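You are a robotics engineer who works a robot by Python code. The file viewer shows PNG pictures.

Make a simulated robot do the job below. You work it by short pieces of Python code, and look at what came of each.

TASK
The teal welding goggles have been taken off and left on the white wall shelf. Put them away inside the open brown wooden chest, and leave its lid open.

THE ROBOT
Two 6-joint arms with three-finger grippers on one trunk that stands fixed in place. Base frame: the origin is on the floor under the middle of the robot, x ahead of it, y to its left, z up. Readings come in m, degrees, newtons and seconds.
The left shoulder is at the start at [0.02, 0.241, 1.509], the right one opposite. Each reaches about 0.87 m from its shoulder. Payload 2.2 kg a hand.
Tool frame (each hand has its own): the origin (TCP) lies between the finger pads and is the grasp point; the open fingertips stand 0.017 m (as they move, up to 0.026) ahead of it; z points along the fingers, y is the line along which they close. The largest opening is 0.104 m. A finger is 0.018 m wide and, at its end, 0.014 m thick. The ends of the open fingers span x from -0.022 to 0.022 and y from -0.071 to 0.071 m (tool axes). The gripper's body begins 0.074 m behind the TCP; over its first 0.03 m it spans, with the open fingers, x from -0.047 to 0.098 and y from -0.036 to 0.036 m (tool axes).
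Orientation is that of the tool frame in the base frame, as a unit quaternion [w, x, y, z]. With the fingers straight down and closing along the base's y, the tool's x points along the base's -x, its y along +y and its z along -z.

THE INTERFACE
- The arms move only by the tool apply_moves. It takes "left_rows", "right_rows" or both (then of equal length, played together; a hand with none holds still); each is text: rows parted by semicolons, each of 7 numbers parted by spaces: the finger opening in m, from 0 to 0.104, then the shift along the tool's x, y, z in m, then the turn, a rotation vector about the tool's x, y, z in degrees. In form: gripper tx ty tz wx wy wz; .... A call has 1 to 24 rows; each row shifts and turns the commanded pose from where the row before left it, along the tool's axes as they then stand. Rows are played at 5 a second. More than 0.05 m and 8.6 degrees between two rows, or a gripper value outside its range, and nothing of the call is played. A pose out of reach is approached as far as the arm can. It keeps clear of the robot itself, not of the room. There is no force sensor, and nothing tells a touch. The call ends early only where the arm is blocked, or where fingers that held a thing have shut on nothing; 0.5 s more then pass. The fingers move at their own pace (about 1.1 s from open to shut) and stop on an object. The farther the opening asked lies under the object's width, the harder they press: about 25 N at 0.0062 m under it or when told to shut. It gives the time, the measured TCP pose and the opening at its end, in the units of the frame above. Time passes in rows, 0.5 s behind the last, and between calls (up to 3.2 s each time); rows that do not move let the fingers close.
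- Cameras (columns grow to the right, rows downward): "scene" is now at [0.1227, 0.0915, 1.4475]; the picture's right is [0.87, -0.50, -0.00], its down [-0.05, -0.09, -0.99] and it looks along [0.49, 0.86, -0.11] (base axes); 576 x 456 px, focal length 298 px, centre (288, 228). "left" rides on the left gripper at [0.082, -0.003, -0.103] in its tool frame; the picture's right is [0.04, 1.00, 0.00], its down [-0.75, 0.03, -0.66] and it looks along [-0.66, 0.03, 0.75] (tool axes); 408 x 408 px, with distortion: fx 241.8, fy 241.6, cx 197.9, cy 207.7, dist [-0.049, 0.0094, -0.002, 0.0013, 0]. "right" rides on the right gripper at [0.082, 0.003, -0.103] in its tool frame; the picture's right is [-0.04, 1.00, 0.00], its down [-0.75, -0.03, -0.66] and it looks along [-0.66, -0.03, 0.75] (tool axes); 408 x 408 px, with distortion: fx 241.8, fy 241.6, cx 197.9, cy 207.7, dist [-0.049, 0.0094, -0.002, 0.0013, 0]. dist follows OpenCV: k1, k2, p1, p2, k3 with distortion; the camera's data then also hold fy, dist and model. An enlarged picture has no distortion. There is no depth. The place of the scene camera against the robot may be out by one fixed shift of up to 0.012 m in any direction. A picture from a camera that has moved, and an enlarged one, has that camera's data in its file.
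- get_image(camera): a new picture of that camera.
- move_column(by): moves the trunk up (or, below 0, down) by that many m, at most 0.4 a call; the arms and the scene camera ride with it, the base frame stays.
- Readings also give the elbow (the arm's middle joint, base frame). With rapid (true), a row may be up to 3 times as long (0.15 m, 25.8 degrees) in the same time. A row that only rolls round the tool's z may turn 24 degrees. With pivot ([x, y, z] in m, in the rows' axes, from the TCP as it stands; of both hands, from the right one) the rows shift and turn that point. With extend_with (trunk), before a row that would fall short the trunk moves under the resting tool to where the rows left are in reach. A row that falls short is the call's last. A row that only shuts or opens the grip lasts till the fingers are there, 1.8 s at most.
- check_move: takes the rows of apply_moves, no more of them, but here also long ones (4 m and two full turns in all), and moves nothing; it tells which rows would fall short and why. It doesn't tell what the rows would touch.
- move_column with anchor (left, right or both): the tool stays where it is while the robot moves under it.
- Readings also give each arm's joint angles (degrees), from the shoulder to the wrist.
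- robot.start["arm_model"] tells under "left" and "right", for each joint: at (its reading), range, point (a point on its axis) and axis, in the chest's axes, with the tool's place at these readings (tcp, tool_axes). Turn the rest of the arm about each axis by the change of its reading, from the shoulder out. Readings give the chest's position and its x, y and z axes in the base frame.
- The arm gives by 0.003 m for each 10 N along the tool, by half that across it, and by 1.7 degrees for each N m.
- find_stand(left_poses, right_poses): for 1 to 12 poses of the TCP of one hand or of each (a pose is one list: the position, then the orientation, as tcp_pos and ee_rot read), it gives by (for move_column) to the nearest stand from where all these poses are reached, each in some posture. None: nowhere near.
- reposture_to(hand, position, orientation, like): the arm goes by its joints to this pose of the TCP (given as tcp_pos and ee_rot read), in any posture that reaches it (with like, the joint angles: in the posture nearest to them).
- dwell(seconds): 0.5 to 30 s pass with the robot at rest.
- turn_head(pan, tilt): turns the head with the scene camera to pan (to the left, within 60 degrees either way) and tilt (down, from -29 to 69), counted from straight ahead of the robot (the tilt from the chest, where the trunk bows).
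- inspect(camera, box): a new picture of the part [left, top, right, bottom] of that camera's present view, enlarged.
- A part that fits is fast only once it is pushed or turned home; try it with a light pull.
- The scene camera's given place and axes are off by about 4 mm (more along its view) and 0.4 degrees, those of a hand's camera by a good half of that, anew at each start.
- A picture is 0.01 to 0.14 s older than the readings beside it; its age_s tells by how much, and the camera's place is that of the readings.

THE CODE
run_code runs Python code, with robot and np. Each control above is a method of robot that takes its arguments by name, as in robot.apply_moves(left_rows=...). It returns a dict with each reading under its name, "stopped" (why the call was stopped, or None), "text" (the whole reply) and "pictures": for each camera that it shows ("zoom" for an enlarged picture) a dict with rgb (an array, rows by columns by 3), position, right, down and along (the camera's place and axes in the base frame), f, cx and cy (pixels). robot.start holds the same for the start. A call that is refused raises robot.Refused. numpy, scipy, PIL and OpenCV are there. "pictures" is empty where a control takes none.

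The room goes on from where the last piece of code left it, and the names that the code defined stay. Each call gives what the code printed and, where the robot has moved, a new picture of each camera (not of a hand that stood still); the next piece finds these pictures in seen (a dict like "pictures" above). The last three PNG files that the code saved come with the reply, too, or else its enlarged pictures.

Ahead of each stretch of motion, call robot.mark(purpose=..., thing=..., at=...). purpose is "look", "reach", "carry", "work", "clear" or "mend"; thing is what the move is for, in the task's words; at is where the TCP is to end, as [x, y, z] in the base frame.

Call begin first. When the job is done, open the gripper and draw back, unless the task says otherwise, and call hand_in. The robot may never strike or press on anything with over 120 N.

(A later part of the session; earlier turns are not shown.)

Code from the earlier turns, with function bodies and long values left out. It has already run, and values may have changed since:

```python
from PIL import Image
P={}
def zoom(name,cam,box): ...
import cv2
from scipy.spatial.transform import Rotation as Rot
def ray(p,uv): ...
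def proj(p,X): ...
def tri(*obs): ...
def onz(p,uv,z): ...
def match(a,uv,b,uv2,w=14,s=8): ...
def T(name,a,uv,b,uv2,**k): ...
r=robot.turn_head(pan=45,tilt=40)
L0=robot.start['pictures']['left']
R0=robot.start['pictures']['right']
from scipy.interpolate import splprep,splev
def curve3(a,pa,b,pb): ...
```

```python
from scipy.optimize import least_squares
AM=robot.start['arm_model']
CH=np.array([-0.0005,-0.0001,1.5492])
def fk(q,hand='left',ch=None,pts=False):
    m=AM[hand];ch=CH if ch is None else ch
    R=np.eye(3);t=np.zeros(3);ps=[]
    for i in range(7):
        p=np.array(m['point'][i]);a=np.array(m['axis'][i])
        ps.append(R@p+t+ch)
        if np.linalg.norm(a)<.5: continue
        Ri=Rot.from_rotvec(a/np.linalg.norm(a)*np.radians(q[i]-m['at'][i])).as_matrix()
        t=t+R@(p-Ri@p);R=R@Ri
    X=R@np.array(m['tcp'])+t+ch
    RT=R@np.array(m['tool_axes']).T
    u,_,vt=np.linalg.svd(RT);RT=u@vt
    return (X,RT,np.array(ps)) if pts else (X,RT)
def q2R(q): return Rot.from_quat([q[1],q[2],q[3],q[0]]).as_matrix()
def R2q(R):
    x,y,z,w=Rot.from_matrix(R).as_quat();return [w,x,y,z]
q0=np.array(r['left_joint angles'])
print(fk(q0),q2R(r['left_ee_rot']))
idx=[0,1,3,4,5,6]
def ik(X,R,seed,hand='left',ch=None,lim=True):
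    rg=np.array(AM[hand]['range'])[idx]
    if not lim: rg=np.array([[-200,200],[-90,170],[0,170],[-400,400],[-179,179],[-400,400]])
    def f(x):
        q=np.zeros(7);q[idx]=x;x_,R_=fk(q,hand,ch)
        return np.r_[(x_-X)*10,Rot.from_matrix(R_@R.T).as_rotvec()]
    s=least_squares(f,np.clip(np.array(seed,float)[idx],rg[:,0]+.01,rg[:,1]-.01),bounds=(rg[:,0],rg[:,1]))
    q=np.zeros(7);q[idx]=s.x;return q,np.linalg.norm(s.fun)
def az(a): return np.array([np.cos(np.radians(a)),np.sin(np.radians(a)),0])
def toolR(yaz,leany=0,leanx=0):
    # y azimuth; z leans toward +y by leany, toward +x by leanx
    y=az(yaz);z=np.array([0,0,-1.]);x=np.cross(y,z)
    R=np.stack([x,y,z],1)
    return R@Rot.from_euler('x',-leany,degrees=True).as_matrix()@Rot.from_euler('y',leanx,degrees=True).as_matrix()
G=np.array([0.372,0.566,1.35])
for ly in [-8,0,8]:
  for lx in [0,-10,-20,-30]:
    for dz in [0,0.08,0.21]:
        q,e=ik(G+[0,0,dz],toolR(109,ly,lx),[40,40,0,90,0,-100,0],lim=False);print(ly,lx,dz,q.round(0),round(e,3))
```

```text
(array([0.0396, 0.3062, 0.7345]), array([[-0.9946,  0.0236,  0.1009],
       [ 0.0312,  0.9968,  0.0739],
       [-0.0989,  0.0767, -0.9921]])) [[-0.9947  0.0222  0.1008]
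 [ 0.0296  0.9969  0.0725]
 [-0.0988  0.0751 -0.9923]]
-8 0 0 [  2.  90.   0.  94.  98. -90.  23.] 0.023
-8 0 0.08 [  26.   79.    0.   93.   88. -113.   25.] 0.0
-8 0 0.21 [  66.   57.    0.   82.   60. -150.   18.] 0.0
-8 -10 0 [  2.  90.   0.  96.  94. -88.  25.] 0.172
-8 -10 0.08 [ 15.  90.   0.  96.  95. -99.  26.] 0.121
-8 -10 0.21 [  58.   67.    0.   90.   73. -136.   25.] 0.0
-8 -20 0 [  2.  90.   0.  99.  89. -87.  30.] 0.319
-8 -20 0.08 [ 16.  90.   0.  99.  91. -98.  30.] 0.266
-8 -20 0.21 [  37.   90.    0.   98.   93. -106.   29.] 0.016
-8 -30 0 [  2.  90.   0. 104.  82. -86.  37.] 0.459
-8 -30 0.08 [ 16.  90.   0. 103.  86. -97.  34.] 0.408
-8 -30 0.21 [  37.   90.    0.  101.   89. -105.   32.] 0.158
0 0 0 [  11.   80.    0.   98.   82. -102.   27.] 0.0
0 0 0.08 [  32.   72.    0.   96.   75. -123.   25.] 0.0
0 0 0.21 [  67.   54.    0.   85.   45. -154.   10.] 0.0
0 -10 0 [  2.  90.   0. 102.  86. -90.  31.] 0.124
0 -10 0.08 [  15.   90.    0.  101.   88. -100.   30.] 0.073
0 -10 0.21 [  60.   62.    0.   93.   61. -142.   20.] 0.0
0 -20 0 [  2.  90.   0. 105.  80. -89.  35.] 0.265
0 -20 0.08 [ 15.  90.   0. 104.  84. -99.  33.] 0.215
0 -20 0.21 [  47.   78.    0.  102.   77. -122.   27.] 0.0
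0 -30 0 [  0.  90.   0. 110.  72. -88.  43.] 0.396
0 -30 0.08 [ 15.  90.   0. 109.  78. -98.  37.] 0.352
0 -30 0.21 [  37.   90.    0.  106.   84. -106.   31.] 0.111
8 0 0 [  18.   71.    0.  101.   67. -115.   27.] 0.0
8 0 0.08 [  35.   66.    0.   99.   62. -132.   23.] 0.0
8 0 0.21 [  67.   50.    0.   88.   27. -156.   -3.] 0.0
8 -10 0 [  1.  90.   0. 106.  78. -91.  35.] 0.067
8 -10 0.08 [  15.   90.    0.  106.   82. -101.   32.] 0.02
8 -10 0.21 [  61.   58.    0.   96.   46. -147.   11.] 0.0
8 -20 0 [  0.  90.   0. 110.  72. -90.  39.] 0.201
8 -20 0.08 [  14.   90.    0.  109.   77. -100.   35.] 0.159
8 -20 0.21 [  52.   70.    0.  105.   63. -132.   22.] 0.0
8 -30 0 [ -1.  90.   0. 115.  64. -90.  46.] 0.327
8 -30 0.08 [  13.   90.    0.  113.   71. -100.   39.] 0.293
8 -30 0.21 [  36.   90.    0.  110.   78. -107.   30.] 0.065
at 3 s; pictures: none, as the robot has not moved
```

```python
T('bin corner','s0',(35,135),'s1',(35,163),w=12,s=6)
T('cloth top','s0',(72,123),'s1',(72,150),w=8,s=6)
T('cloth low','s0',(132,210),'s1',(132,237),w=8,s=6)
T('cloth r','s0',(170,207),'s1',(170,230),w=8,s=6)
T('bin far','s0',(188,156),'s1',(189,172),w=8,s=6)
T('rod end','s0',(70,103),'s1',(71,116),w=8,s=6)
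T('post','s0',(74,275),'s1',(74,298),w=14,s=6)
T('wood','s0',(12,103),'s1',(12,127),w=8,s=6)
T('lid top F','lid0',(203,71),'lid1',(781-576,88),w=10)
T('lid top B','lid0',(331,195),'lid1',(908-576,186),w=7)
cu=az(-42.4);cv=az(47.6);C=np.array([0.513,0.690,0])
print('grasp B')
for ly in [-8,0,8]:
  for lx in [0,10]:
    for dz in [0,0.08,0.21]:
        q,e=ik(G+[0,0,dz],toolR(109,ly,lx),[-10,120,0,90,90,-70,0],lim=False);print(ly,lx,dz,q.round(0),round(e,3))
print('place')
for yaz,off,lys in [(227.6,-0.02,[0,-8,-16]),(47.6,0.02,[8,16,24])]:
  for ly in lys:
    for z in [1.36,1.57]:
        X=C+cv*off+[0,0,z]
        qa,ea=ik(X,toolR(yaz,ly,0),[50,45,0,60,30,-100,0],lim=False)
        qb,eb=ik(X,toolR(yaz,ly,0),[-40,130,0,60,140,-70,0],lim=False)
        print(yaz,ly,z,qa.round(0),round(ea,3),qb.round(0),round(eb,3))
```

```text
bin corner [ 37.5 164.5] 0.89 [0.0294 0.6336 1.5316]
cloth top [ 73.9 151.1] 0.93 [0.0722 0.6372 1.5535]
cloth low [132.5 236.8] 0.98 [0.1412 0.5901 1.4269]
cloth r [170.9 231.6] 0.99 [0.197  0.6046 1.4298]
bin far [189.  172.8] 0.65 [0.2788 0.849  1.5438]
rod end [ 70.8 115.9] 0.91 [0.0093 1.3029 1.7449]
post [ 75.8 298.1] 0.87 [0.0538 0.6955 1.3153]
wood [ 13.9 129. ] 0.9 [-0.0133  0.7348  1.5942]
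lid top F [205.4  87.4] 0.96 [0.3404 0.6993 1.6734]
lid top B [328.1 185.7] 0.81 [0.4726 0.8631 1.6797]
grasp B
-8 0 0 [  2.  90.   0.  94.  98. -90.  23.] 0.023
-8 0 0.08 [  4. 101.   0.  93. 109. -90.  22.] 0.0
-8 0 0.21 [ -1. 123.   0.  82. 130. -92.  12.] 0.0
-8 10 0 [-23. 113.   0.  86. 125. -76.  11.] 0.0
-8 10 0.08 [-15. 117.   0.  84. 128. -86.  11.] 0.0
-8 10 0.21 [-12. 129.   0.  73. 139. -98.   5.] 0.0
0 0 0 [ -7. 100.   0.  98.  99. -82.  27.] 0.0
0 0 0.08 [ -2. 108.   0.  96. 108. -86.  24.] 0.0
0 0 0.21 [ -2. 126.   0.  85. 126. -91.  15.] 0.0
0 10 0 [-25. 117.   0.  89. 121. -75.  17.] 0.0
0 10 0.08 [-17. 120.   0.  87. 124. -84.  16.] 0.0
0 10 0.21 [-13. 132.   0.  76. 135. -97.   8.] 0.0
8 0 0 [-15. 109.   0. 101.  99. -76.  32.] 0.0
8 0 0.08 [ -7. 114.   0.  99. 106. -83.  28.] 0.0
8 0 0.21 [ -4. 130.   0.  88. 122. -90.  18.] 0.0
8 10 0 [-28. 122.   0.  92. 117. -74.  23.] 0.0
8 10 0.08 [-19. 124.   0.  90. 120. -83.  20.] 0.0
8 10 0.21 [-13. 134.   0.  79. 130. -96.  12.] 0.0
place
227.6 0 1.36 [  70.   44.    0.   35.   15. -110.  100.] 0.0 [-64. 136.   0.  35. 162. -75. 101.] 0.0
227.6 0 1.57 [ 110.   39.    0.   11.  -14. -110.   94.] 0.111 [-57. 141.   0.  11. 159. -99.  98.] 0.111
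227.6 -8 1.36 [  58.   48.    0.   53.   24. -109.  107.] 0.0 [-52. 132.   0.  53. 148. -60. 110.] 0.0
227.6 -8 1.57 [ 103.   39.    0.   22.  -10. -114.   93.] 0.0 [-50. 141.   0.  22. 154. -92. 101.] 0.0
227.6 -16 1.36 [  48.   51.    0.   65.   30. -105.  113.] 0.0 [-44. 129.   0.  65. 133. -50. 121.] 0.0
227.6 -16 1.57 [  88.   42.    0.   47.   -0. -119.   96.] 0.0 [-34. 138.   0.  47. 141. -76. 111.] 0.0
47.6 8 1.36 [ 77.  43.   0.  24.   8. -96. -83.] 0.0 [-72. 137.   0.  24. 166. -72. -82.] 0.0
47.6 8 1.57 [109.  39.   0.  11. -14. -99. -86.] 0.148 [-58. 141.   0.  11. 158. -89. -83.] 0.148
47.6 16 1.36 [ 61.  46.   0.  47.  19. -99. -76.] 0.0 [-57. 134.   0.  47. 150. -54. -72.] 0.0
47.6 16 1.57 [109.  39.   0.  11. -14. -98. -86.] 0.022 [-58. 141.   0.  11. 157. -88. -83.] 0.022
47.6 24 1.36 [ 50.  49.   0.  60.  24. -95. -70.] 0.0 [-49. 131.   0.  60. 133. -42. -59.] 0.0
47.6 24 1.57 [  89.   42.    0.   42.   -2. -107.  -85.] 0.0 [-38. 138.   0.  42. 141. -68. -71.] 0.0
at 3 s; pictures: none, as the robot has not moved
```

```python
a=Image.fromarray(P['s0']['rgb'][60:330,0:220]).resize((660,810),Image.BICUBIC)
b=Image.fromarray(P['s1']['rgb'][60:330,0:220]).resize((660,810),Image.BICUBIC)
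Image.fromarray(np.hstack([np.array(a),np.array(b)])).save('bin.png')
A=cv2.cvtColor(P['s0']['rgb'],cv2.COLOR_RGB2GRAY)
m=np.zeros_like(A);m[70:300,6:195]=255
pts=cv2.goodFeaturesToTrack(A,70,0.01,9,mask=m)[:,0]
Af=P['s0']['rgb'].astype(np.float32);Bf=P['s1']['rgb'].astype(np.float32)
def sweep(uv,w=5):
    o,d=ray(P['s0'],uv);Tm=cv2.getRectSubPix(Af,(2*w+1,2*w+1),tuple(map(float,uv)));Tm=Tm-Tm.mean((0,1));best=(-1,None)
    for t in 1/np.linspace(1/1.4,1/0.4,400):
        X=o+d*t;u2=proj(P['s1'],X)[0];S=cv2.getRectSubPix(Bf,(2*w+1,2*w+1),tuple(map(float,u2)));S=S-S.mean((0,1))
        c=(S*Tm).sum()/np.sqrt((S*S).sum()*(Tm*Tm).sum()+1e-6)
        if c>best[0]:best=(c,X)
    return best
for uv in sorted(pts.tolist(),key=lambda p:p[0])+[(120,207),(140,210),(155,208),(105,190),(90,150),(100,127),(120,130),(140,129),(155,140),(20,122),(45,121)]:
    c,X=sweep(uv)
    if c>0.9:print(uv,round(float(c),2),X)
```

```text
[9.0, 74.0] 0.95 [-0.1485  1.375   1.8276]
[16.0, 121.0] 0.98 [0.0062 0.6557 1.5522]
[19.0, 101.0] 0.96 [-0.0028  0.728   1.597 ]
[27.0, 85.0] 0.96 [-0.1153  1.4214  1.8147]
[34.0, 123.0] 0.98 [0.0302 0.6296 1.547 ]
[36.0, 106.0] 0.91 [0.0207 0.7103 1.5883]
[37.0, 250.0] 0.97 [0.011  0.6831 1.3639]
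[37.0, 83.0] 0.99 [-0.0888  1.4226  1.8262]
[49.0, 142.0] 0.95 [0.0438 0.6369 1.5239]
[52.0, 109.0] 0.94 [0.0391 0.7207 1.5889]
[55.0, 124.0] 0.94 [0.0513 0.645  1.5512]
[64.0, 113.0] 0.95 [0.0534 0.7327 1.5872]
[68.0, 272.0] 0.91 [0.0461 0.6951 1.3216]
[69.0, 122.0] 0.98 [0.0688 0.6377 1.5546]
[70.0, 296.0] 0.97 [0.0454 0.7011 1.2786]
[74.0, 245.0] 0.94 [0.0606 0.6625 1.3706]
[75.0, 134.0] 0.98 [0.0757 0.6276 1.5365]
[84.0, 140.0] 0.97 [0.0867 0.618  1.5276]
[90.0, 289.0] 0.93 [0.0726 0.722  1.2808]
[95.0, 164.0] 0.98 [0.0991 0.5961 1.4923]
[102.0, 183.0] 0.97 [0.1063 0.5857 1.4656]
[108.0, 197.0] 0.98 [0.1122 0.5951 1.4461]
[116.0, 281.0] 0.96 [0.1135 0.7392 1.2853]
[118.0, 207.0] 0.98 [0.124  0.5916 1.4316]
[120.0, 291.0] 0.98 [0.1194 0.6862 1.2796]
[123.0, 83.0] 0.97 [0.1495 0.8895 1.7021]
[126.0, 118.0] 0.97 [0.1507 0.8654 1.6203]
[128.0, 127.0] 0.97 [0.1462 0.6792 1.5642]
[132.0, 294.0] 0.99 [0.1376 0.6724 1.2751]
[135.0, 79.0] 0.97 [0.1729 0.8671 1.7079]
[136.0, 211.0] 0.96 [0.1472 0.593  1.4251]
[138.0, 117.0] 0.97 [0.1745 0.8604 1.6243]
[139.0, 93.0] 0.97 [0.1789 0.8581 1.6762]
[143.0, 102.0] 0.97 [0.1856 0.8515 1.6562]
[148.0, 76.0] 0.99 [0.1974 0.8423 1.7107]
[150.0, 208.0] 0.96 [0.1669 0.5975 1.4291]
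[153.0, 103.0] 0.93 [0.2019 0.8137 1.6466]
[163.0, 230.0] 0.91 [0.2092 0.804  1.372 ]
[164.0, 244.0] 0.92 [0.2174 0.8649 1.3311]
[168.0, 299.0] 0.98 [0.1893 0.616  1.2742]
[168.0, 166.0] 0.99 [0.1987 0.6189 1.4964]
[169.0, 205.0] 0.97 [0.1961 0.6074 1.433 ]
[170.0, 117.0] 0.92 [0.2725 1.0519 1.6792]
[177.0, 254.0] 0.95 [0.2492 0.8817 1.3003]
[182.0, 297.0] 0.99 [0.2089 0.5977 1.2798]
[186.0, 253.0] 0.96 [0.2763 0.9079 1.2959]
[187.0, 177.0] 0.97 [0.3149 1.0525 1.5058]
[190.0, 156.0] 0.95 [0.2857 0.8618 1.5457]
[194.0, 248.0] 0.95 [0.3005 0.9215 1.3052]
(120, 207) 0.98 [0.1265 0.5915 1.4315]
(140, 210) 0.96 [0.1526 0.5927 1.4265]
(155, 208) 0.95 [0.1742 0.5992 1.4289]
(105, 190) 0.97 [0.1091 0.5961 1.4561]
(90, 150) 0.98 [0.0937 0.6079 1.5127]
(100, 127) 0.94 [0.1059 0.6679 1.5575]
(120, 130) 0.98 [0.1341 0.6823 1.5585]
(20, 122) 0.98 [0.0117 0.6493 1.5502]
(45, 121) 0.94 [0.0416 0.6348 1.5521]
at 3 s; pictures: bin.png
```

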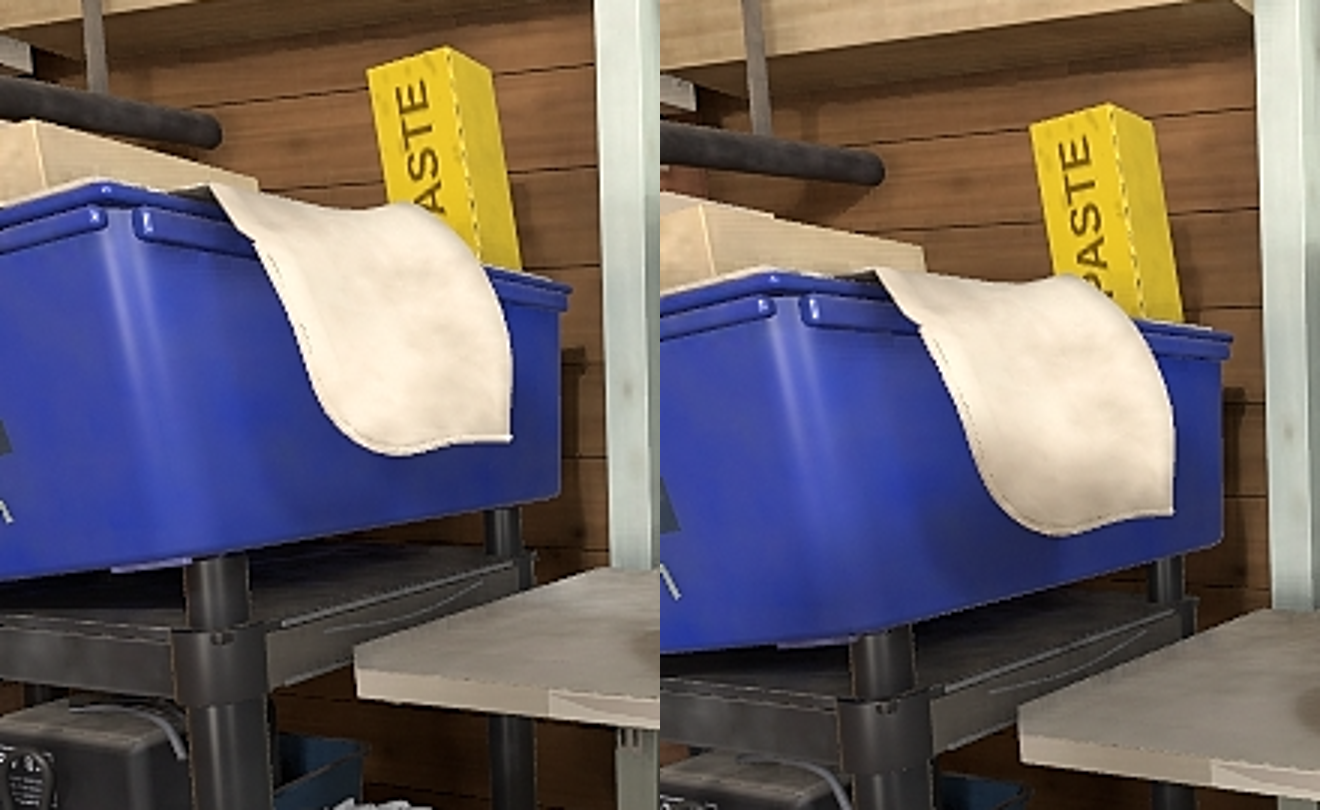

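```python
def seg(a,b,n=12): return np.linspace(np.array(a,float),np.array(b,float),n)
cl_l=np.array([[0.069,0.638,1.555],[0.087,0.618,1.528],[0.099,0.596,1.492],[0.108,0.59,1.46],[0.124,0.591,1.428]])
cl_r=np.array([[0.15,0.69,1.565],[0.185,0.655,1.54],[0.199,0.619,1.496],[0.198,0.61,1.46],[0.196,0.606,1.43]])
OB=np.vstack([seg(a,b,6) for a,b in zip(cl_l,cl_r)]+[seg([0.03,0.63,1.55],[0.286,0.862,1.55],20),seg([0.03,0.63,1.55],[-0.2,0.87,1.55],20),seg([0.03,0.63,1.55],[0.04,0.655,1.365]),seg([0.05,0.695,1.36],[0.05,0.695,0.3],40)])
SH=np.array(AM['left']['point'][1])+CH
def wrist_ik(W,ch=None):
    S=np.array(AM['left']['point'][1])+(CH if ch is None else ch)
    def f(x):
        return fk([x[0],x[1],0,x[2],0,0,0],ch=ch,pts=True)[2][5]-W
    return f
# analytic IK from the zero posture
_,_,p0=fk(np.zeros(7),pts=True);print(p0-SH,fk(np.zeros(7)))
e0=p0[3]-SH;f0=p0[5]-p0[3];LT=np.linalg.norm(fk(np.zeros(7))[0]-p0[5]);print(e0,f0,LT)
```

```text
[[ 0.     -0.071   0.    ]
 [ 0.      0.      0.    ]
 [ 0.0001 -0.     -0.103 ]
 [ 0.0305 -0.     -0.3432]
 [ 0.0001 -0.     -0.4446]
 [ 0.0001 -0.     -0.6601]
 [ 0.0001  0.     -0.715 ]] (array([0.0193, 0.241 , 0.6773]), array([[-1.    ,  0.0001,  0.    ],
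       [ 0.0001,  1.    , -0.    ],
       [-0.    , -0.    , -1.    ]]))
[ 0.0305 -0.     -0.3432] [-0.0304  0.     -0.3168] 0.21218977346488205
at 3 s; pictures: none, as the robot has not moved
```

```python
def Ry(a):c,s=np.cos(a),np.sin(a);return np.array([[c,0,s],[0,1,0],[-s,0,c]])
def Rx(a):c,s=np.cos(a),np.sin(a);return np.array([[1,0,0],[0,c,-s],[0,s,c]])
def Rz(a):c,s=np.cos(a),np.sin(a);return np.array([[c,-s,0],[s,c,0],[0,0,1]])
L1=np.linalg.norm(e0);L2=np.linalg.norm(f0);eoff=np.arctan2(e0[0],-e0[2])+np.arctan2(-f0[0],-f0[2])
def aik(X,R,br='A',S=None):
    S=SH if S is None else S
    W=X-R[:,2]*LT-S;d=np.linalg.norm(W)
    c=(d*d-L1*L1-L2*L2)/(2*L1*L2)
    if abs(c)>1:return None
    e=np.arccos(c)+eoff
    w=e0+Ry(-e)@f0
    s=W[1]/(-w[2])
    if abs(s)>1:return None
    q2=np.arcsin(s)
    if br=='B':q2=np.pi-q2
    w2=Rx(q2)@w
    q1=np.arctan2(W[0],-W[2])-np.arctan2(w2[0],-w2[2]);q1=(q1+np.pi)%(2*np.pi)-np.pi
    Ru=Ry(-q1)@Rx(q2);Rf=Ru@Ry(-e)
    M=Rf.T@R@np.diag([-1,1,-1.])
    # M=Rz(q5)Ry(-q6)Rz(q7), q6<0
    a,b,c=Rot.from_matrix(M).as_euler('ZYZ')
    q=np.degrees([q1,q2,0,e,a,-b,c])
    return q,S+Ru@e0,S+W,S+Ru@np.array([0,0,e0[2]]),S+Ru@e0+Rf@np.array([f0[0],0,0])
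def dseg(Pn,a,b):
    t=np.clip((Pn-a)@(b-a)/((b-a)@(b-a)),0,1);return np.linalg.norm(Pn-a-t[:,None]*(b-a),axis=1).min()
def clr(s,S=None):
    S=SH if S is None else S
    q,E,W,E1,E2=s
    return min(dseg(OB,S,E1),dseg(OB,E2,W),dseg(OB,E,W))
print(aik(*fk(q0))[0],q0)
def table(X,yaz,lys=range(-10,81,10),lxs=range(-40,51,10)):
    print('X',X,'yaz',yaz,' cells: pitch/clearance cm');print('ly\\lx',*['%8d'%l for l in lxs])
    for ly in lys:
        row=[]
        for lx in lxs:
            s=aik(X,toolR(yaz,ly,lx))
            row.append('       -' if s is None else ('%s%3d/%2d'%(' *' if -s[0][5]<=114 and clr(s)>0.065 else '  ',-s[0][5],clr(s)*100)))
        print('%5d'%ly,*row)
table(G,109);table(G+[0,0,0.04],109);table(G+[0,0,0.12],109);table(np.array([0.43,0.62,1.52]),109);table(np.array([0.52,0.70,1.56]),109)
```

```text
[-28.0978   5.2986   0.      58.2014   0.3924 -24.4009   0.8039] [-28.1   5.3   0.   58.2   0.4 -24.4   0.8]
X [0.372 0.566 1.35 ] yaz 109  cells: pitch/clearance cm
ly\lx      -40      -30      -20      -10        0       10       20       30       40       50
  -10        -        -        -        -        -   119/ 1   135/ 4   145/ 7   151/11   153/13
    0        -        -        -        -   102/ 1   126/ 2   140/ 6   148/ 9   152/12   154/14
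   10        -        -        -        -   117/ 1   134/ 5   144/ 8   150/11   153/13   154/15
   20        -        -        -   108/ 1   128/ 4   140/ 8   147/11   151/13   153/15   153/17
   30        -        -        -   123/ 4   135/ 9   143/12   147/14   150/16   152/17   152/18
   40        -        -   118/ 4   130/10   137/13   142/16   145/17   148/18   149/19   150/19
   50        -   111/ 5   122/11   129/15   134/18   138/19   141/20   144/20   146/21   148/21
   60   103/ 5  *112/12   119/17   124/20   129/21   132/22   136/22   140/22   143/22   146/22
   70  *102/11  *108/17  *113/21   117/23   122/24   126/24   131/24   136/24   140/23   144/23
   80  * 97/16  *101/21  *105/23  *110/25   115/26   121/26   126/26   132/25   137/24   142/23
X [0.372 0.566 1.39 ] yaz 109  cells: pitch/clearance cm
ly\lx      -40      -30      -20      -10        0       10       20       30       40       50
  -10        -        -        -        -        -   126/ 1   141/ 4   150/ 7   156/11   158/14
    0        -        -        -        -   112/ 0   133/ 2   145/ 6   153/ 9   157/12   158/14
   10        -        -        -        -   125/ 1   140/ 5   149/ 8   154/11   157/13   158/15
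   20        -        -        -   115/ 1   134/ 4   145/ 8   151/11   155/13   156/15   157/16
   30        -        -        -   129/ 3   140/ 8   147/11   151/14   153/15   154/17   155/18
   40        -        -   122/ 2   134/ 9   141/13   145/15   148/17   150/18   151/18   153/19
   50        -   114/ 3   127/ 9   133/14   138/17   141/18   143/19   146/20   148/20   150/20
   60        -   117/ 9   124/15   128/18   131/20   134/21   137/22   141/22   144/22   147/21
   70  *107/ 7  *113/14   117/19   120/22   124/23   128/23   132/24   136/23   141/23   145/22
   80  *103/12  *106/18  *109/22  *112/24   117/25   121/25   127/25   132/24   137/24   143/23
X [0.372 0.566 1.47 ] yaz 109  cells: pitch/clearance cm
ly\lx      -40      -30      -20      -10        0       10       20       30       40       50
  -10        -        -        -        -   124/ 0   142/ 3   153/ 7   160/10   163/13   164/15
    0        -        -        -        -   134/ 1   147/ 5   156/ 8   161/11   163/14   164/16
   10        -        -        -   123/ 0   142/ 3   152/ 7   158/10   161/13   162/15   162/16
   20        -        -        -   135/ 2   147/ 6   154/ 9   158/12   159/14   160/16   160/17
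   30        -        -   125/ 1   141/ 5   149/ 9   153/12   155/15   156/16   156/17   157/18
   40        -        -   134/ 3   143/ 9   147/13   149/15   150/17   151/18   152/19   154/19
   50        -   122/ 1   135/ 8   139/13   141/16   142/18   144/19   146/20   148/20   150/20
   60        -   125/ 5   130/13   132/17   133/19   135/20   138/21   140/21   143/21   147/21
   70   113/ 1   121/10   123/16   124/20   125/21   128/22   131/23   135/22   139/22   144/21
   80   112/ 4   114/13   114/19   115/22   118/23   121/24   125/24   130/23   135/23   141/22
X [0.43 0.62 1.52] yaz 109  cells: pitch/clearance cm
ly\lx      -40      -30      -20      -10        0       10       20       30       40       50
  -10        -        -   115/ 1   130/ 5   139/ 9   142/13   137/18        -        -        -
    0        -        -   120/ 2   133/ 6   140/10   143/14   141/18        -        -        -
   10        -   104/ 1   125/ 3   135/ 8   141/12   142/15   141/18        -        -        -
   20        -   112/ 1   128/ 5   136/10   140/13   141/16   141/19   137/21        -        -
   30        -   117/ 2   129/ 7   135/11   137/15   138/18   138/20   137/22        -        -
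   40        -   119/ 3   128/ 9   132/13   134/16   135/19   135/21   135/22        -        -
   50   104/ 1   118/ 5   124/11   127/15   129/18   130/20   131/21   132/23   132/25        -
   60   106/ 1   115/ 8   119/13   121/17   123/19   124/21   127/22   129/23   131/24        -
   70   105/ 2  *111/10  *113/15   114/18   116/20   119/22   122/23   125/23   129/24        -
   80   101/ 4  *105/12  *106/16  *107/20  *110/21  *113/23   117/23   122/23   127/24        -
X [0.52 0.7  1.56] yaz 109  cells: pitch/clearance cm
ly\lx      -40      -30      -20      -10        0       10       20       30       40       50
  -10    98/ 5  *106/10  *101/18        -        -        -        -        -        -        -
    0    99/ 6  *107/11  *108/16        -        -        -        -        -        -        -
   10  * 99/ 6  *107/11  *110/16        -        -        -        -        -        -        -
   20  * 99/ 7  *107/12  *109/16  *107/20        -        -        -        -        -        -
   30  * 98/ 7  *105/12  *108/17  *107/20        -        -        -        -        -        -
   40  * 97/ 8  *103/13  *106/17  *106/20  *101/24        -        -        -        -        -
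   50  * 94/ 8  * 99/13  *102/17  *103/21  *102/24        -        -        -        -        -
   60  * 90/ 9  * 95/14  * 98/18  *100/21  *100/24        -        -        -        -        -
   70  * 86/ 9  * 90/14  * 93/18  * 95/21  * 97/23        -        -        -        -        -
   80  * 81/10  * 85/14  * 87/18  * 90/21  * 93/23        -        -        -        -        -
at 3 s; pictures: none, as the robot has not moved
```

```python
def toolH(a,p,roll=0,up=+1):
    # z toward azimuth a, pitched down p; tool +y up (up=+1, camera left) or down (up=-1, camera right)
    z=az(a)*np.cos(np.radians(p))+np.array([0,0,-np.sin(np.radians(p))])
    x=az(a+90)*up;y=np.cross(z,x)
    return np.stack([x,y,z],1)@Rz(np.radians(roll))
def tableH(X,azs=range(40,121,10),ps=range(0,91,10)):
    print('X',X,' cells: pitch/clearance cm');print(' p\\az',*['%8d'%l for l in azs])
    for p in ps:
        row=[]
        for a in azs:
            s=aik(X,toolH(a,p))
            row.append('       -' if s is None else ('%s%3d/%2d'%(' *' if -s[0][5]<=114 and clr(s)>0.065 else '  ',-s[0][5],clr(s)*100)))
        print('%5d'%p,*row)
G2=np.array([0.382,0.548,1.363])
tableH(G2,range(80,116,5),range(0,31,5));tableH(G2-0.06*az(105)+[0,0,0.01],range(80,116,5),range(0,31,5));tableH(G2+[0,0,0.2],range(80,116,5),range(0,31,5))
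tableH(np.array([0.45,0.555,1.34]),range(20,121,10))
PL=C+cv*0.025+cu*0.005+[0,0,1.39]
tableH(PL,range(45,81,5),range(30,81,5));tableH(PL+[0,0,0.18],range(45,81,5),range(10,81,10))
for up in [1,-1]:
    print(up,aik(G2,toolH(104,10,0,up))[0],aik(PL,toolH(55,50,0,up))[0])
```

```text
X [0.382 0.548 1.363]  cells: pitch/clearance cm
 p\az       80       85       90       95      100      105      110      115
    0  * 93/25  * 95/27  * 98/28  *100/28  *103/29  *106/29  *109/29  *113/28
    5  * 97/24  * 99/26  *101/27  *104/28  *106/28  *109/28  *112/28   115/28
   10  *102/23  *103/25  *105/26  *107/27  *110/27  *112/28   115/28   118/27
   15  *106/22  *108/24  *110/25  *111/26   114/26   116/27   118/27   121/27
   20  *111/20  *112/22   114/24   116/25   117/25   120/26   122/26   124/26
   25   115/19   117/20   118/22   120/23   122/24   123/25   125/25   127/25
   30   119/16   121/19   123/20   124/22   126/22   127/23   129/23   131/24
X [0.3975 0.49   1.373 ]  cells: pitch/clearance cm
 p\az       80       85       90       95      100      105      110      115
    0  * 87/33  * 89/33  * 93/33  * 96/33  *100/33  *104/33  *108/32  *112/32
    5  * 91/32  * 93/33  * 96/33  * 99/33  *103/33  *107/32  *110/32   114/32
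   10  * 95/32  * 97/32  *100/32  *103/32  *106/32  *110/32  *113/32   117/31
   15  *100/31  *102/31  *104/32  *107/32  *110/32  *113/32   116/31   120/31
   20  *106/30  *107/31  *109/31  *111/31   114/31   117/31   120/31   123/31
   25  *112/29  *113/30   114/30   116/30   118/30   121/30   123/30   126/30
   30   117/27   118/28   120/29   121/29   123/29   125/29   127/29   130/29
X [0.382 0.548 1.563]  cells: pitch/clearance cm
 p\az       80       85       90       95      100      105      110      115
    0  *106/18  *104/21  *104/23  *104/24  *104/25  *105/25  *107/26  *108/26
    5  *110/18  *109/21  *108/22  *108/24  *108/25  *109/25  *110/26  *112/26
   10   115/18   114/20  *113/22  *112/23  *112/24  *113/25   114/25   115/26
   15   120/17   118/20   117/21   117/23   117/24   117/24   118/25   119/25
   20   124/16   123/19   122/21   121/22   121/23   121/24   122/24   123/25
   25   129/16   128/18   127/20   126/21   125/22   126/23   126/24   127/24
   30   133/15   132/17   131/19   130/21   130/22   130/22   130/23   131/23
X [0.45  0.555 1.34 ]  cells: pitch/clearance cm
 p\az       20       30       40       50       60       70       80       90      100      110      120
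    0        -    63/ 4  * 64/11  * 69/18  * 74/22  * 79/26  * 85/29  * 91/29  * 98/30  *105/29  *112/29
   10        -        -  * 70/ 7  * 77/14  * 82/20  * 87/24  * 92/27  * 97/28  *103/29  *109/29   115/29
   20        -        -    72/ 2  * 83/10  * 91/17  * 96/22  *100/25  *104/27  *109/28   114/28   119/28
   30        -        -        -  * 87/ 7  * 97/14  *104/19  *108/23  *111/25   115/26   119/27   123/27
   40        -        -        -    91/ 4  *103/11  *110/16   114/20   118/22   121/23   124/24   128/25
   50        -        -    76/ 0    95/ 4  *106/ 9   114/13   119/16   123/19   126/20   129/21   131/22
   60        -    74/ 1    90/ 1   102/ 4  *110/ 8   117/11   122/13   125/15   129/17   131/18   133/19
   70    91/ 1    97/ 1   103/ 3   109/ 5   114/ 7   119/ 9   123/11   126/12   129/14   131/15   133/15
   80   110/ 4   112/ 5   114/ 6   116/ 7   118/ 7   121/ 8   123/ 9   125/10   126/11   128/11   129/12
   90   123/ 8   123/ 8   123/ 8   123/ 8   123/ 8   123/ 8   123/ 8   123/ 8   123/ 8   123/ 8   123/ 8
X [0.5335 0.7051 1.39  ]  cells: pitch/clearance cm
 p\az       45       50       55       60       65       70       75       80
   30    64/ 2    69/ 4  * 74/ 6  * 78/ 8  * 81/10  * 84/12  * 86/14  * 88/15
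   35    69/ 3    73/ 4  * 78/ 6  * 81/ 8  * 84/10  * 87/12  * 89/13  * 90/15
   40    74/ 3    78/ 5  * 81/ 6  * 84/ 8  * 87/10  * 89/11  * 91/13  * 93/14
   45    79/ 4    82/ 5  * 85/ 7  * 88/ 8  * 90/10  * 92/11  * 93/13  * 95/14
   50    84/ 5    86/ 6  * 89/ 7  * 91/ 9  * 93/10  * 94/11  * 95/12  * 97/14
   55    89/ 6  * 90/ 7  * 92/ 8  * 94/ 9  * 95/10  * 96/11  * 97/12  * 98/14
   60  * 93/ 7  * 94/ 8  * 95/ 9  * 96/10  * 97/11  * 98/12  * 99/13  * 99/14
   65  * 96/ 9  * 97/ 9  * 98/10  * 98/11  * 99/12  * 99/12  *100/13  *100/14
   70  * 98/10  * 99/11  * 99/11  *100/12  *100/13  *100/13  *100/14  *100/15
   75  * 99/12  * 99/13  *100/13  *100/14  *100/14  * 99/15  * 99/15  * 98/16
   80  * 97/15  * 96/15  * 96/15  * 96/16  * 95/16  * 93/17        -        -
X [0.5335 0.7051 1.57  ]  cells: pitch/clearance cm
 p\az       45       50       55       60       65       70       75       80
   10    64/ 1    69/ 2    73/ 5  * 77/ 7  * 79/10  * 81/12  * 82/14  * 83/16
   20    74/ 2    78/ 4    82/ 6  * 85/ 8  * 87/10  * 88/12  * 89/15  * 90/16
   30    85/ 4    88/ 6  * 90/ 8  * 92/10  * 94/12  * 95/14  * 95/15  * 96/17
   40  * 95/ 8  * 96/ 9  * 97/11  * 99/12  * 99/14  *100/15  *100/17  *100/18
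   50  *102/11  *102/12  *103/13  *103/15  *104/16  *104/17  *104/18  *103/19
   60  *105/15  *105/16  *105/16  *105/17  *105/18  *105/19  *104/20  *103/21
   70  *102/20  *101/20  *100/21  * 99/22        -        -        -        -
   80        -        -        -        -        -        -        -        -
1 [  18.4667   20.9071    0.      104.7181  -68.5017 -112.3075  -30.7296] [ 41.4609  50.8887   0.      75.0873  17.6215 -89.1499 -55.4739]
-1 [  18.4667   20.9071    0.      104.7181  -68.5017 -112.3075  149.2704] [ 41.4609  50.8887   0.      75.0873  17.6215 -89.1499 124.5261]
at 3 s; pictures: none, as the robot has not moved
```

```python
nS=az(45);tS=az(-45)
def dbox(Pn,c,ax,h):
    d=np.abs((Pn-c)@ax)-h
    return np.linalg.norm(np.maximum(d,0),axis=1)+np.minimum(d.max(1),0)
AS=np.stack([tS,nS,[0,0,1]],1);AC=np.stack([cu,cv,[0,0,1]],1);AG=np.stack([az(19),az(109),[0,0,1]],1)
def sbox(t0,t1,n0,n1,z0,z1): return (tS*(t0+t1)/2+nS*(n0+n1)/2+[0,0,(z0+z1)/2],AS,np.array([t1-t0,n1-n0,z1-z0])/2)
rad=onz('s1',(478,304),1.292);print('radio',rad,rad@tS,rad@nS,'can',onz('s2',(135,400),0.49),'bench',onz('s2',(280,432),0.49)@nS)
BOX={'shelf':sbox(-0.41,0.8,0.57,0.96,1.272,1.293),'mid':sbox(-0.45,0.45,0.73,0.96,0.83,1.1),'bench':sbox(-0.55,0.55,0.38,0.96,0.0,0.5),'can':sbox(-0.5,-0.26,0.39,0.7,0.5,0.7),
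 'radio':sbox(rad@tS-0.02,0.6,rad@nS-0.02,0.95,1.29,1.55),'clamp':sbox(0.02,0.13,0.63,0.78,1.29,1.325),
 'chest':(C+[0,0,1.352],AC,np.array([0.125,0.092,0.059])),'lid':(C-cu*0.14+[0,0,1.54],AC,np.array([0.016,0.095,0.13])),
 'gog':(np.array([0.378,0.547,1.33]),AG,np.array([0.085,0.048,0.038])),'strap':(np.array([0.40,0.475,1.29]),AG,np.array([0.085,0.03,0.05]))}
# gripper as spheres (tool frame)
def gsph(op):
    S=[]
    for sy in (1,-1):
        S+= [(0,sy*(op/2+0.007),0.012,0.016),(0,sy*(op/2+0.014),-0.025,0.022),(0,sy*0.032,-0.06,0.022)]
    for x in (-0.015,0.025,0.065): S.append((x,0,-0.105,0.042))
    S+=[(0,0,-0.15,0.05),(0,0,-0.212,0.055)]
    return np.array(S)
def clear_q(q,op,verbose=False):
    X,R,ps=fk(q,pts=True);g=gsph(op)
    Pn=np.vstack([X+g[:,:3]@R.T,seg(ps[3],ps[5],7),seg(ps[1],ps[3],5)]);rr=np.r_[g[:,3],[0.05]*12]
    d={k:(dbox(Pn,*b)-rr).min() for k,b in BOX.items()}
    d['bin']=(np.linalg.norm(Pn[:,None]-OB[None],axis=2).min(1)-rr).min()
    return d
Rg=toolH(107,8)
PRE=G2-Rg[:,2]*0.11+[0,0,0.035]
qpre=aik(PRE,Rg)[0];print(PRE,qpre)
def bez(c,t):
    t=np.array(t)[:,None];return (1-t)**3*c[0]+3*t*(1-t)**2*c[1]+3*t*t*(1-t)*c[2]+t**3*c[3]
c=[q0,np.array([-30,5,0,105,-15,-50,-3.]),np.array([-14,5,0,145,-72,-80,-12.]),qpre]
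ts=np.linspace(0,1,21)
for t,q in zip(ts,bez(c,ts)):
    d=clear_q(q,max(0.04,0.104-t*0.15));k=min(d,key=d.get);X,R=fk(q);print(round(t,2),q.round(0),X.round(3),R[:,2].round(2),k,round(d[k],3),round(d['shelf'],3))
```

```text
radio [0.6835 0.3738 1.292 ] 0.2189679933023148 0.7476317783402124 can [0.0636 0.6205 0.49  ] bench 0.40422254365784965
[0.4138 0.4438 1.4133] [  28.9504    0.3442    0.      100.7265  -94.3561 -108.2251  -39.235 ]
0.0 [-28.   5.   0.  58.   0. -24.   1.] [0.04  0.306 0.735] [ 0.1   0.07 -0.99] can 0.094 0.384
0.05 [-28.   5.   0.  65.  -2. -28.   0.] [0.083 0.307 0.754] [ 0.15  0.09 -0.98] can 0.092 0.382
0.1 [-28.   5.   0.  72.  -5. -32.  -1.] [0.127 0.309 0.779] [ 0.21  0.12 -0.97] can 0.115 0.364
0.15 [-28.   5.   0.  79.  -9. -36.  -1.] [0.17  0.314 0.807] [ 0.26  0.16 -0.95] can 0.153 0.337
0.2 [-27.   5.   0.  85. -13. -40.  -2.] [0.211 0.321 0.841] [ 0.32  0.21 -0.92] can 0.198 0.305
0.25 [-26.   5.   0.  91. -18. -44.  -3.] [0.25  0.331 0.878] [ 0.37  0.27 -0.89] strap 0.222 0.273
0.3 [-25.   5.   0.  96. -23. -48.  -4.] [0.285 0.343 0.919] [ 0.42  0.34 -0.84] strap 0.191 0.242
0.35 [-23.   5.   0. 102. -28. -53.  -6.] [0.316 0.356 0.964] [ 0.47  0.42 -0.78] strap 0.164 0.213
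0.4 [-21.   5.   0. 106. -33. -57.  -7.] [0.342 0.371 1.011] [ 0.5   0.5  -0.71] strap 0.135 0.181
0.45 [-19.   5.   0. 110. -39. -61.  -9.] [0.363 0.386 1.059] [ 0.51  0.58 -0.63] strap 0.105 0.143
0.5 [-16.   4.   0. 114. -44. -65. -10.] [0.378 0.401 1.107] [ 0.51  0.67 -0.54] strap 0.065 0.098
0.55 [-13.   4.   0. 116. -50. -70. -12.] [0.388 0.416 1.154] [ 0.49  0.75 -0.46] strap 0.028 0.054
0.6 [-10.   4.   0. 118. -56. -74. -14.] [0.393 0.43  1.198] [ 0.44  0.82 -0.37] strap -0.01 0.012
0.65 [ -7.   4.   0. 120. -61. -78. -17.] [0.394 0.441 1.238] [ 0.38  0.88 -0.3 ] strap -0.034 -0.027
0.7 [ -3.   3.   0. 120. -67. -83. -19.] [0.392 0.45  1.275] [ 0.3   0.93 -0.23] strap -0.043 -0.011
0.75 [  2.   3.   0. 119. -72. -87. -22.] [0.39  0.457 1.306] [ 0.2   0.96 -0.18] strap -0.036 -0.028
0.8 [  6.   3.   0. 118. -77. -91. -25.] [0.388 0.46  1.333] [ 0.1   0.98 -0.15] strap -0.041 -0.011
0.85 [ 11.   2.   0. 115. -82. -95. -28.] [0.389 0.46  1.357] [-0.    0.99 -0.13] strap -0.027 0.012
0.9 [  17.    2.    0.  112.  -87. -100.  -32.] [0.393 0.458 1.377] [-0.1   0.99 -0.12] strap -0.007 0.032
0.95 [  23.    1.    0.  107.  -91. -104.  -35.] [0.401 0.452 1.395] [-0.2   0.97 -0.13] strap 0.011 0.05
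1.0 [  29.    0.    0.  101.  -94. -108.  -39.] [0.414 0.444 1.413] [-0.29  0.95 -0.14] strap 0.029 0.068
at 3 s; pictures: none, as the robot has not moved
```

```python
from scipy.optimize import minimize
from math import comb
PRE=G2-Rg[:,2]*0.12+[0,0,0.04]
qpre=aik(PRE,Rg)[0]
def bezn(c,t):
    n=len(c)-1;t=np.array(t)[:,None];return sum(comb(n,i)*t**i*(1-t)**(n-i)*c[i] for i in range(n+1))
def ffk(q):
    a=np.radians(q);Ru=Ry(-a[0])@Rx(a[1]);Rf=Ru@Ry(-a[3]);E=SH+Ru@e0;W=E+Rf@f0
    R=Rf@Rz(a[4])@Ry(-a[5])@Rz(a[6])@np.diag([-1,1,-1.]);return W+R[:,2]*LT,R,E,W
opf=lambda t:float(np.interp(t,[0,0.1,0.5],[0.104,0.104,0.04]))
ts=np.linspace(0,1,25)
def mk(x):
    c=[q0]
    for k in range(3):
        q=np.zeros(7);q[idx]=x[6*k:6*k+6]*50;c.append(q)
    return c+[qpre]
GS=[gsph(opf(t)) for t in ts]
def cost(x):
    Q=bezn(mk(x),ts);F=[ffk(q) for q in Q]
    X=np.array([f[0] for f in F]);Rs=np.array([f[1] for f in F])
    J=24*(np.diff(X,axis=0)**2).sum()+24*0.03*(np.diff(Rs,axis=0)**2).sum()+24*0.02*(np.radians(np.diff(Q,axis=0))**2).sum()
    Pn=np.vstack([np.vstack([f[0]+g[:,:3]@f[1].T,seg(f[2],f[3],4)]) for f,g in zip(F,GS)]);rr=np.concatenate([np.r_[g[:,3],[0.05]*4] for g in GS])
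    for k,mg in (('shelf',0.06),('strap',0.035)):
        J+=300*(np.maximum(mg-(dbox(Pn,*BOX[k])-rr),0)**2).sum()
    J+=0.01*(np.maximum(-30-Q[:,0],0)**2+np.maximum(-4-Q[:,1],0)**2+np.maximum(Q[:,3]-136,0)**2+np.maximum(-109-Q[:,5],0)**2).sum()
    return J
x0=np.array([[-30,0,100,-5,-70,0],[-20,-3,150,-20,-115,0],[10,-3,135,-75,-110,-20]]).ravel()/50
s=minimize(cost,x0,method='L-BFGS-B',options=dict(maxiter=120));print(s.fun)
cA=mk(s.x)
for t,q in zip(ts,bezn(cA,ts)):
    d=clear_q(q,opf(t));k=min(d,key=d.get);X,R,E,W=ffk(q);print(round(t,2),q.round(0),X.round(3),R[:,2].round(2),W.round(2),k,round(d[k],3),round(d['shelf'],3))
def rows_from(X,R,path):
    out=[];mx=[0,0]
    for op,X2,R2 in path:
        t=R.T@(X2-X);w=np.degrees(Rot.from_matrix(R.T@R2).as_rotvec());mx=[max(mx[0],np.linalg.norm(t)),max(mx[1],np.linalg.norm(w))]
        out.append('%.4f %.5f %.5f %.5f %.3f %.3f %.3f'%(op,*t,*w));X,R=X2,R2
    print(len(out),'rows, largest step',np.round(mx,3));return '; '.join(out)
def cur(r): return np.array(r['left_tcp_pos']),q2R(r['left_ee_rot'])
def resample(Xs,Rs,n,ease=(0.5,0.35)):
    d=[max(np.linalg.norm(Xs[i+1]-Xs[i])/0.05,np.degrees(Rot.from_matrix(Rs[i].T@Rs[i+1]).magnitude())/8.6) for i in range(len(Xs)-1)]
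    cs=np.r_[0,np.cumsum(d)];w=np.ones(n);w[0]=ease[0];w[1]=(1+ease[0])/2+.1;w[-1]=ease[1];w[-2]=(1+ease[1])/2+.05
    print('length in full rows',cs[-1])
    return [int(np.argmin(abs(cs-v))) for v in np.cumsum(w)/w.sum()*cs[-1]]
tt=np.linspace(0,1,2001);F=[ffk(q) for q in bezn(cA,tt)]
ii=resample([f[0] for f in F],[f[1] for f in F],24)
pathA=[(opf(tt[i]),F[i][0],F[i][1]) for i in ii]
rowsA=rows_from(*cur(r),pathA)
print(robot.check_move(left_rows=rowsA)['text'])
```

```text
2.708331424669534
0.0 [-28.   5.   0.  58.   0. -24.   1.] [0.04  0.306 0.735] [ 0.1   0.07 -0.99] [0.02 0.29 0.95] can 0.094 0.384
0.04 [-28.   6.   0.  65.  -2. -30.   2.] [0.072 0.319 0.753] [ 0.11  0.11 -0.99] [0.05 0.3  0.96] can 0.079 0.378
0.08 [-29.   7.   0.  72.  -4. -37.   3.] [0.097 0.324 0.775] [ 0.11  0.14 -0.98] [0.07 0.29 0.98] can 0.089 0.362
0.12 [-30.   6.   0.  79.  -6. -45.   4.] [0.116 0.324 0.8  ] [ 0.09  0.17 -0.98] [0.1  0.29 1.01] can 0.112 0.342
0.17 [-30.   6.   0.  86.  -8. -53.   5.] [0.134 0.322 0.828] [ 0.07  0.2  -0.98] [0.12 0.28 1.04] can 0.142 0.318
0.21 [-30.   5.   0.  93. -11. -61.   5.] [0.151 0.319 0.859] [ 0.05  0.23 -0.97] [0.14 0.27 1.07] can 0.176 0.292
0.25 [-30.   3.   0.  99. -13. -69.   5.] [0.169 0.316 0.894] [ 0.03  0.26 -0.97] [0.16 0.26 1.1 ] can 0.214 0.267
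0.29 [-29.   2.   0. 106. -15. -76.   4.] [0.188 0.313 0.931] [ 0.03  0.29 -0.96] [0.18 0.25 1.13] strap 0.191 0.242
0.33 [-27.   1.   0. 112. -18. -84.   2.] [0.209 0.312 0.971] [ 0.03  0.32 -0.95] [0.2  0.24 1.17] strap 0.171 0.218
0.38 [-25.  -1.   0. 118. -21. -90.  -0.] [0.23  0.312 1.012] [ 0.05  0.35 -0.94] [0.22 0.24 1.21] strap 0.158 0.198
0.42 [-22.  -2.   0. 123. -24. -96.  -3.] [0.252 0.314 1.055] [ 0.07  0.37 -0.92] [0.24 0.23 1.25] strap 0.139 0.181
0.46 [ -18.   -3.    0.  128.  -27. -100.   -7.] [0.274 0.318 1.098] [ 0.11  0.4  -0.91] [0.25 0.23 1.29] strap 0.115 0.153
0.5 [ -14.   -4.    0.  131.  -31. -104.  -12.] [0.296 0.323 1.142] [ 0.16  0.44 -0.89] [0.26 0.23 1.33] strap 0.083 0.128
0.54 [  -9.   -5.    0.  135.  -34. -107.  -17.] [0.318 0.33  1.185] [ 0.22  0.47 -0.85] [0.27 0.23 1.37] strap 0.054 0.094
0.58 [  -3.   -5.    0.  137.  -38. -109.  -22.] [0.338 0.338 1.229] [ 0.27  0.51 -0.81] [0.28 0.23 1.4 ] strap 0.037 0.065
0.62 [   2.   -6.    0.  138.  -43. -110.  -27.] [0.356 0.348 1.272] [ 0.32  0.56 -0.76] [0.29 0.23 1.43] strap 0.033 0.035
0.67 [   8.   -6.    0.  139.  -47. -111.  -33.] [0.371 0.36  1.315] [ 0.35  0.62 -0.7 ] [0.3  0.23 1.46] strap 0.027 0.028
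0.71 [  14.   -6.    0.  138.  -52. -110.  -38.] [0.384 0.373 1.355] [ 0.36  0.68 -0.64] [0.31 0.23 1.49] strap 0.028 0.036
0.75 [  20.   -5.    0.  136.  -58. -109.  -43.] [0.394 0.386 1.393] [ 0.35  0.74 -0.57] [0.32 0.23 1.51] strap 0.053 0.059
0.79 [  25.   -5.    0.  134.  -63. -108.  -46.] [0.401 0.399 1.426] [ 0.31  0.8  -0.51] [0.34 0.23 1.53] strap 0.061 0.089
0.83 [  29.   -4.    0.  129.  -69. -107.  -49.] [0.407 0.412 1.451] [ 0.24  0.86 -0.45] [0.36 0.23 1.55] strap 0.075 0.114
0.88 [  32.   -3.    0.  124.  -76. -106.  -50.] [0.411 0.423 1.467] [ 0.13  0.91 -0.4 ] [0.38 0.23 1.55] strap 0.086 0.13
0.92 [  33.   -3.    0.  118.  -82. -106.  -49.] [0.415 0.431 1.47 ] [ 0.01  0.94 -0.34] [0.41 0.23 1.54] strap 0.086 0.132
0.96 [  33.   -2.    0.  110.  -89. -106.  -46.] [0.418 0.435 1.456] [-0.14  0.96 -0.26] [0.45 0.23 1.51] strap 0.071 0.114
1.0 [  30.   -1.    0.  100.  -96. -108.  -40.] [0.417 0.434 1.42 ] [-0.29  0.95 -0.14] [0.48 0.23 1.45] strap 0.036 0.074
length in full rows 21.2128040477685
24 rows, largest step [0.048 8.206]
every row is in reach
at 3 s; pictures: scene
```

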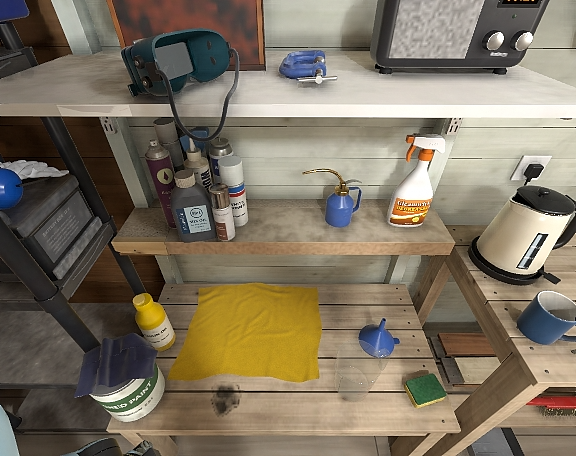

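```python
PRE=np.array([0.405,0.435,1.425]);Rpre=toolH(105,10);qpre=aik(PRE,Rpre)[0];print(qpre)
def mk(x):
    c=[q0]
    for k in range(len(x)//6):
        q=np.zeros(7);q[idx]=x[6*k:6*k+6]*50;c.append(q)
    return c+[qpre]
ts=np.linspace(0,1,33);GS=[gsph(opf(t)) for t in ts]
def cost(x):
    Q=bezn(mk(x),ts);F=[ffk(q) for q in Q]
    X=np.array([f[0] for f in F]);Rs=np.array([f[1] for f in F])
    J=32*2*(np.diff(X,axis=0)**2).sum()+32*0.05*(np.diff(Rs,axis=0)**2).sum()+32*0.02*(np.radians(np.diff(Q,axis=0))**2).sum()+1500*(np.diff(X,2,axis=0)**2).sum()
    Pn=np.vstack([np.vstack([f[0]+g[:,:3]@f[1].T,seg(f[2],f[3],4)]) for f,g in zip(F,GS)]);rr=np.concatenate([np.r_[g[:,3],[0.05]*4] for g in GS])
    for k,mg in (('shelf',0.048),('strap',0.03)):
        J+=1000*(np.maximum(mg-(dbox(Pn,*BOX[k])-rr),0)**2).sum()
    J+=0.01*(np.maximum(-30-Q[:,0],0)**2+np.maximum(-6-Q[:,1],0)**2+np.maximum(Q[:,3]-138,0)**2+np.maximum(-110-Q[:,5],0)**2).sum()
    J+=300*(np.maximum(X[:,2]-1.43,0)**2).sum()
    return J
n=len(cA)-1;ce=[cA[0]]+[i/(n+1)*cA[i-1]+(1-i/(n+1))*cA[i] for i in range(1,n+1)]+[cA[-1]]
n=len(ce)-1;ce=[ce[0]]+[i/(n+1)*ce[i-1]+(1-i/(n+1))*ce[i] for i in range(1,n+1)]+[ce[-1]]
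s=minimize(cost,np.array([q[idx] for q in ce[1:-1]]).ravel()/50,method='L-BFGS-B',options=dict(maxiter=200));print(s.fun)
cA2=mk(s.x)
QQ=bezn(cA2,tt);F=[ffk(q) for q in QQ]
ii=resample([f[0] for f in F],[f[1] for f in F],24)
for i in ii:
    t,q=tt[i],QQ[i];d=clear_q(q,opf(t));k=min(d,key=d.get);X,R,E,W=ffk(q);print(round(t,2),q.round(0),X.round(3),R[:,2].round(2),W.round(2),k,round(d[k],3),round(d['shelf'],3))
pathA=[(opf(tt[i]),F[i][0],F[i][1]) for i in ii]
rowsA=rows_from(*cur(r),pathA)
print(robot.check_move(left_rows=rowsA)['text'])
```

```text
[  28.6571   -1.5612    0.      105.4729  -94.6748 -107.2739  -43.275 ]
2.986927184296385
length in full rows 20.04923392587248
0.03 [-29.   5.   0.  64.  -1. -32.   2.] [0.056 0.308 0.75 ] [ 0.07  0.09 -0.99] [0.04 0.29 0.96] can 0.091 0.385
0.07 [-30.   6.   0.  73.  -3. -41.   4.] [0.082 0.311 0.776] [ 0.05  0.12 -0.99] [0.07 0.29 0.99] can 0.098 0.367
0.11 [-30.   6.   0.  82.  -5. -50.   5.] [0.113 0.314 0.81 ] [ 0.04  0.15 -0.99] [0.1  0.28 1.02] can 0.123 0.336
0.16 [-30.   5.   0.  90.  -8. -58.   6.] [0.14  0.317 0.844] [ 0.04  0.2  -0.98] [0.13 0.27 1.05] can 0.159 0.304
0.21 [-30.   4.   0.  97. -12. -65.   6.] [0.166 0.319 0.881] [ 0.05  0.25 -0.97] [0.16 0.27 1.09] can 0.2 0.274
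0.26 [-29.   3.   0. 103. -16. -73.   5.] [0.189 0.322 0.919] [ 0.05  0.3  -0.95] [0.18 0.26 1.12] strap 0.196 0.248
0.31 [-27.   2.   0. 109. -20. -80.   4.] [0.21  0.325 0.959] [ 0.06  0.36 -0.93] [0.2  0.25 1.16] strap 0.175 0.224
0.36 [-25.   0.   0. 115. -23. -86.   2.] [0.23  0.327 0.998] [ 0.06  0.4  -0.91] [0.22 0.24 1.19] strap 0.16 0.203
0.4 [-23.  -1.   0. 120. -27. -92.  -1.] [0.249 0.329 1.039] [ 0.08  0.43 -0.9 ] [0.23 0.24 1.23] strap 0.142 0.187
0.44 [-20.  -3.   0. 124. -30. -97.  -4.] [0.268 0.33  1.079] [ 0.1   0.46 -0.88] [0.25 0.23 1.27] strap 0.12 0.161
0.48 [ -16.   -4.    0.  128.  -33. -101.   -8.] [0.286 0.332 1.12 ] [ 0.13  0.48 -0.87] [0.26 0.23 1.3 ] strap 0.094 0.136
0.52 [ -12.   -5.    0.  132.  -36. -105.  -12.] [0.303 0.334 1.162] [ 0.17  0.5  -0.85] [0.27 0.23 1.34] strap 0.065 0.113
0.57 [  -7.   -6.    0.  135.  -39. -108.  -17.] [0.319 0.337 1.203] [ 0.21  0.52 -0.83] [0.27 0.23 1.38] strap 0.047 0.084
0.61 [  -2.   -7.    0.  138.  -42. -110.  -23.] [0.335 0.341 1.244] [ 0.26  0.54 -0.8 ] [0.28 0.23 1.41] strap 0.033 0.059
0.66 [   4.   -7.    0.  140.  -46. -111.  -29.] [0.351 0.348 1.286] [ 0.31  0.58 -0.75] [0.28 0.23 1.45] strap 0.031 0.04
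0.71 [  10.   -8.    0.  140.  -51. -111.  -35.] [0.365 0.358 1.327] [ 0.34  0.63 -0.7 ] [0.29 0.23 1.48] strap 0.026 0.041
0.77 [  16.   -7.    0.  138.  -57. -111.  -41.] [0.379 0.374 1.366] [ 0.32  0.71 -0.63] [0.31 0.22 1.5 ] strap 0.033 0.045
0.83 [  21.   -7.    0.  133.  -65. -110.  -45.] [0.389 0.391 1.392] [ 0.25  0.79 -0.57] [0.34 0.22 1.51] strap 0.044 0.058
0.87 [  24.   -6.    0.  128.  -71. -109.  -47.] [0.394 0.404 1.406] [ 0.15  0.85 -0.51] [0.36 0.22 1.51] strap 0.039 0.068
0.91 [  26.   -5.    0.  122.  -78. -108.  -47.] [0.397 0.414 1.413] [ 0.04  0.9  -0.44] [0.39 0.22 1.51] strap 0.037 0.075
0.94 [  27.   -4.    0.  117.  -83. -108.  -47.] [0.4   0.422 1.418] [-0.06  0.93 -0.37] [0.41 0.23 1.5 ] strap 0.037 0.08
0.97 [  28.   -3.    0.  111.  -89. -108.  -45.] [0.402 0.429 1.422] [-0.16  0.95 -0.28] [0.44 0.23 1.48] strap 0.038 0.081
0.99 [  28.   -2.    0.  107.  -93. -107.  -44.] [0.404 0.433 1.424] [-0.23  0.95 -0.21] [0.45 0.23 1.47] strap 0.039 0.081
1.0 [  29.   -2.    0.  105.  -95. -107.  -43.] [0.405 0.435 1.425] [-0.25  0.95 -0.17] [0.46 0.23 1.46] strap 0.04 0.081
24 rows, largest step [0.045 7.762]
every row is in reach
at 3 s; pictures: scene
```

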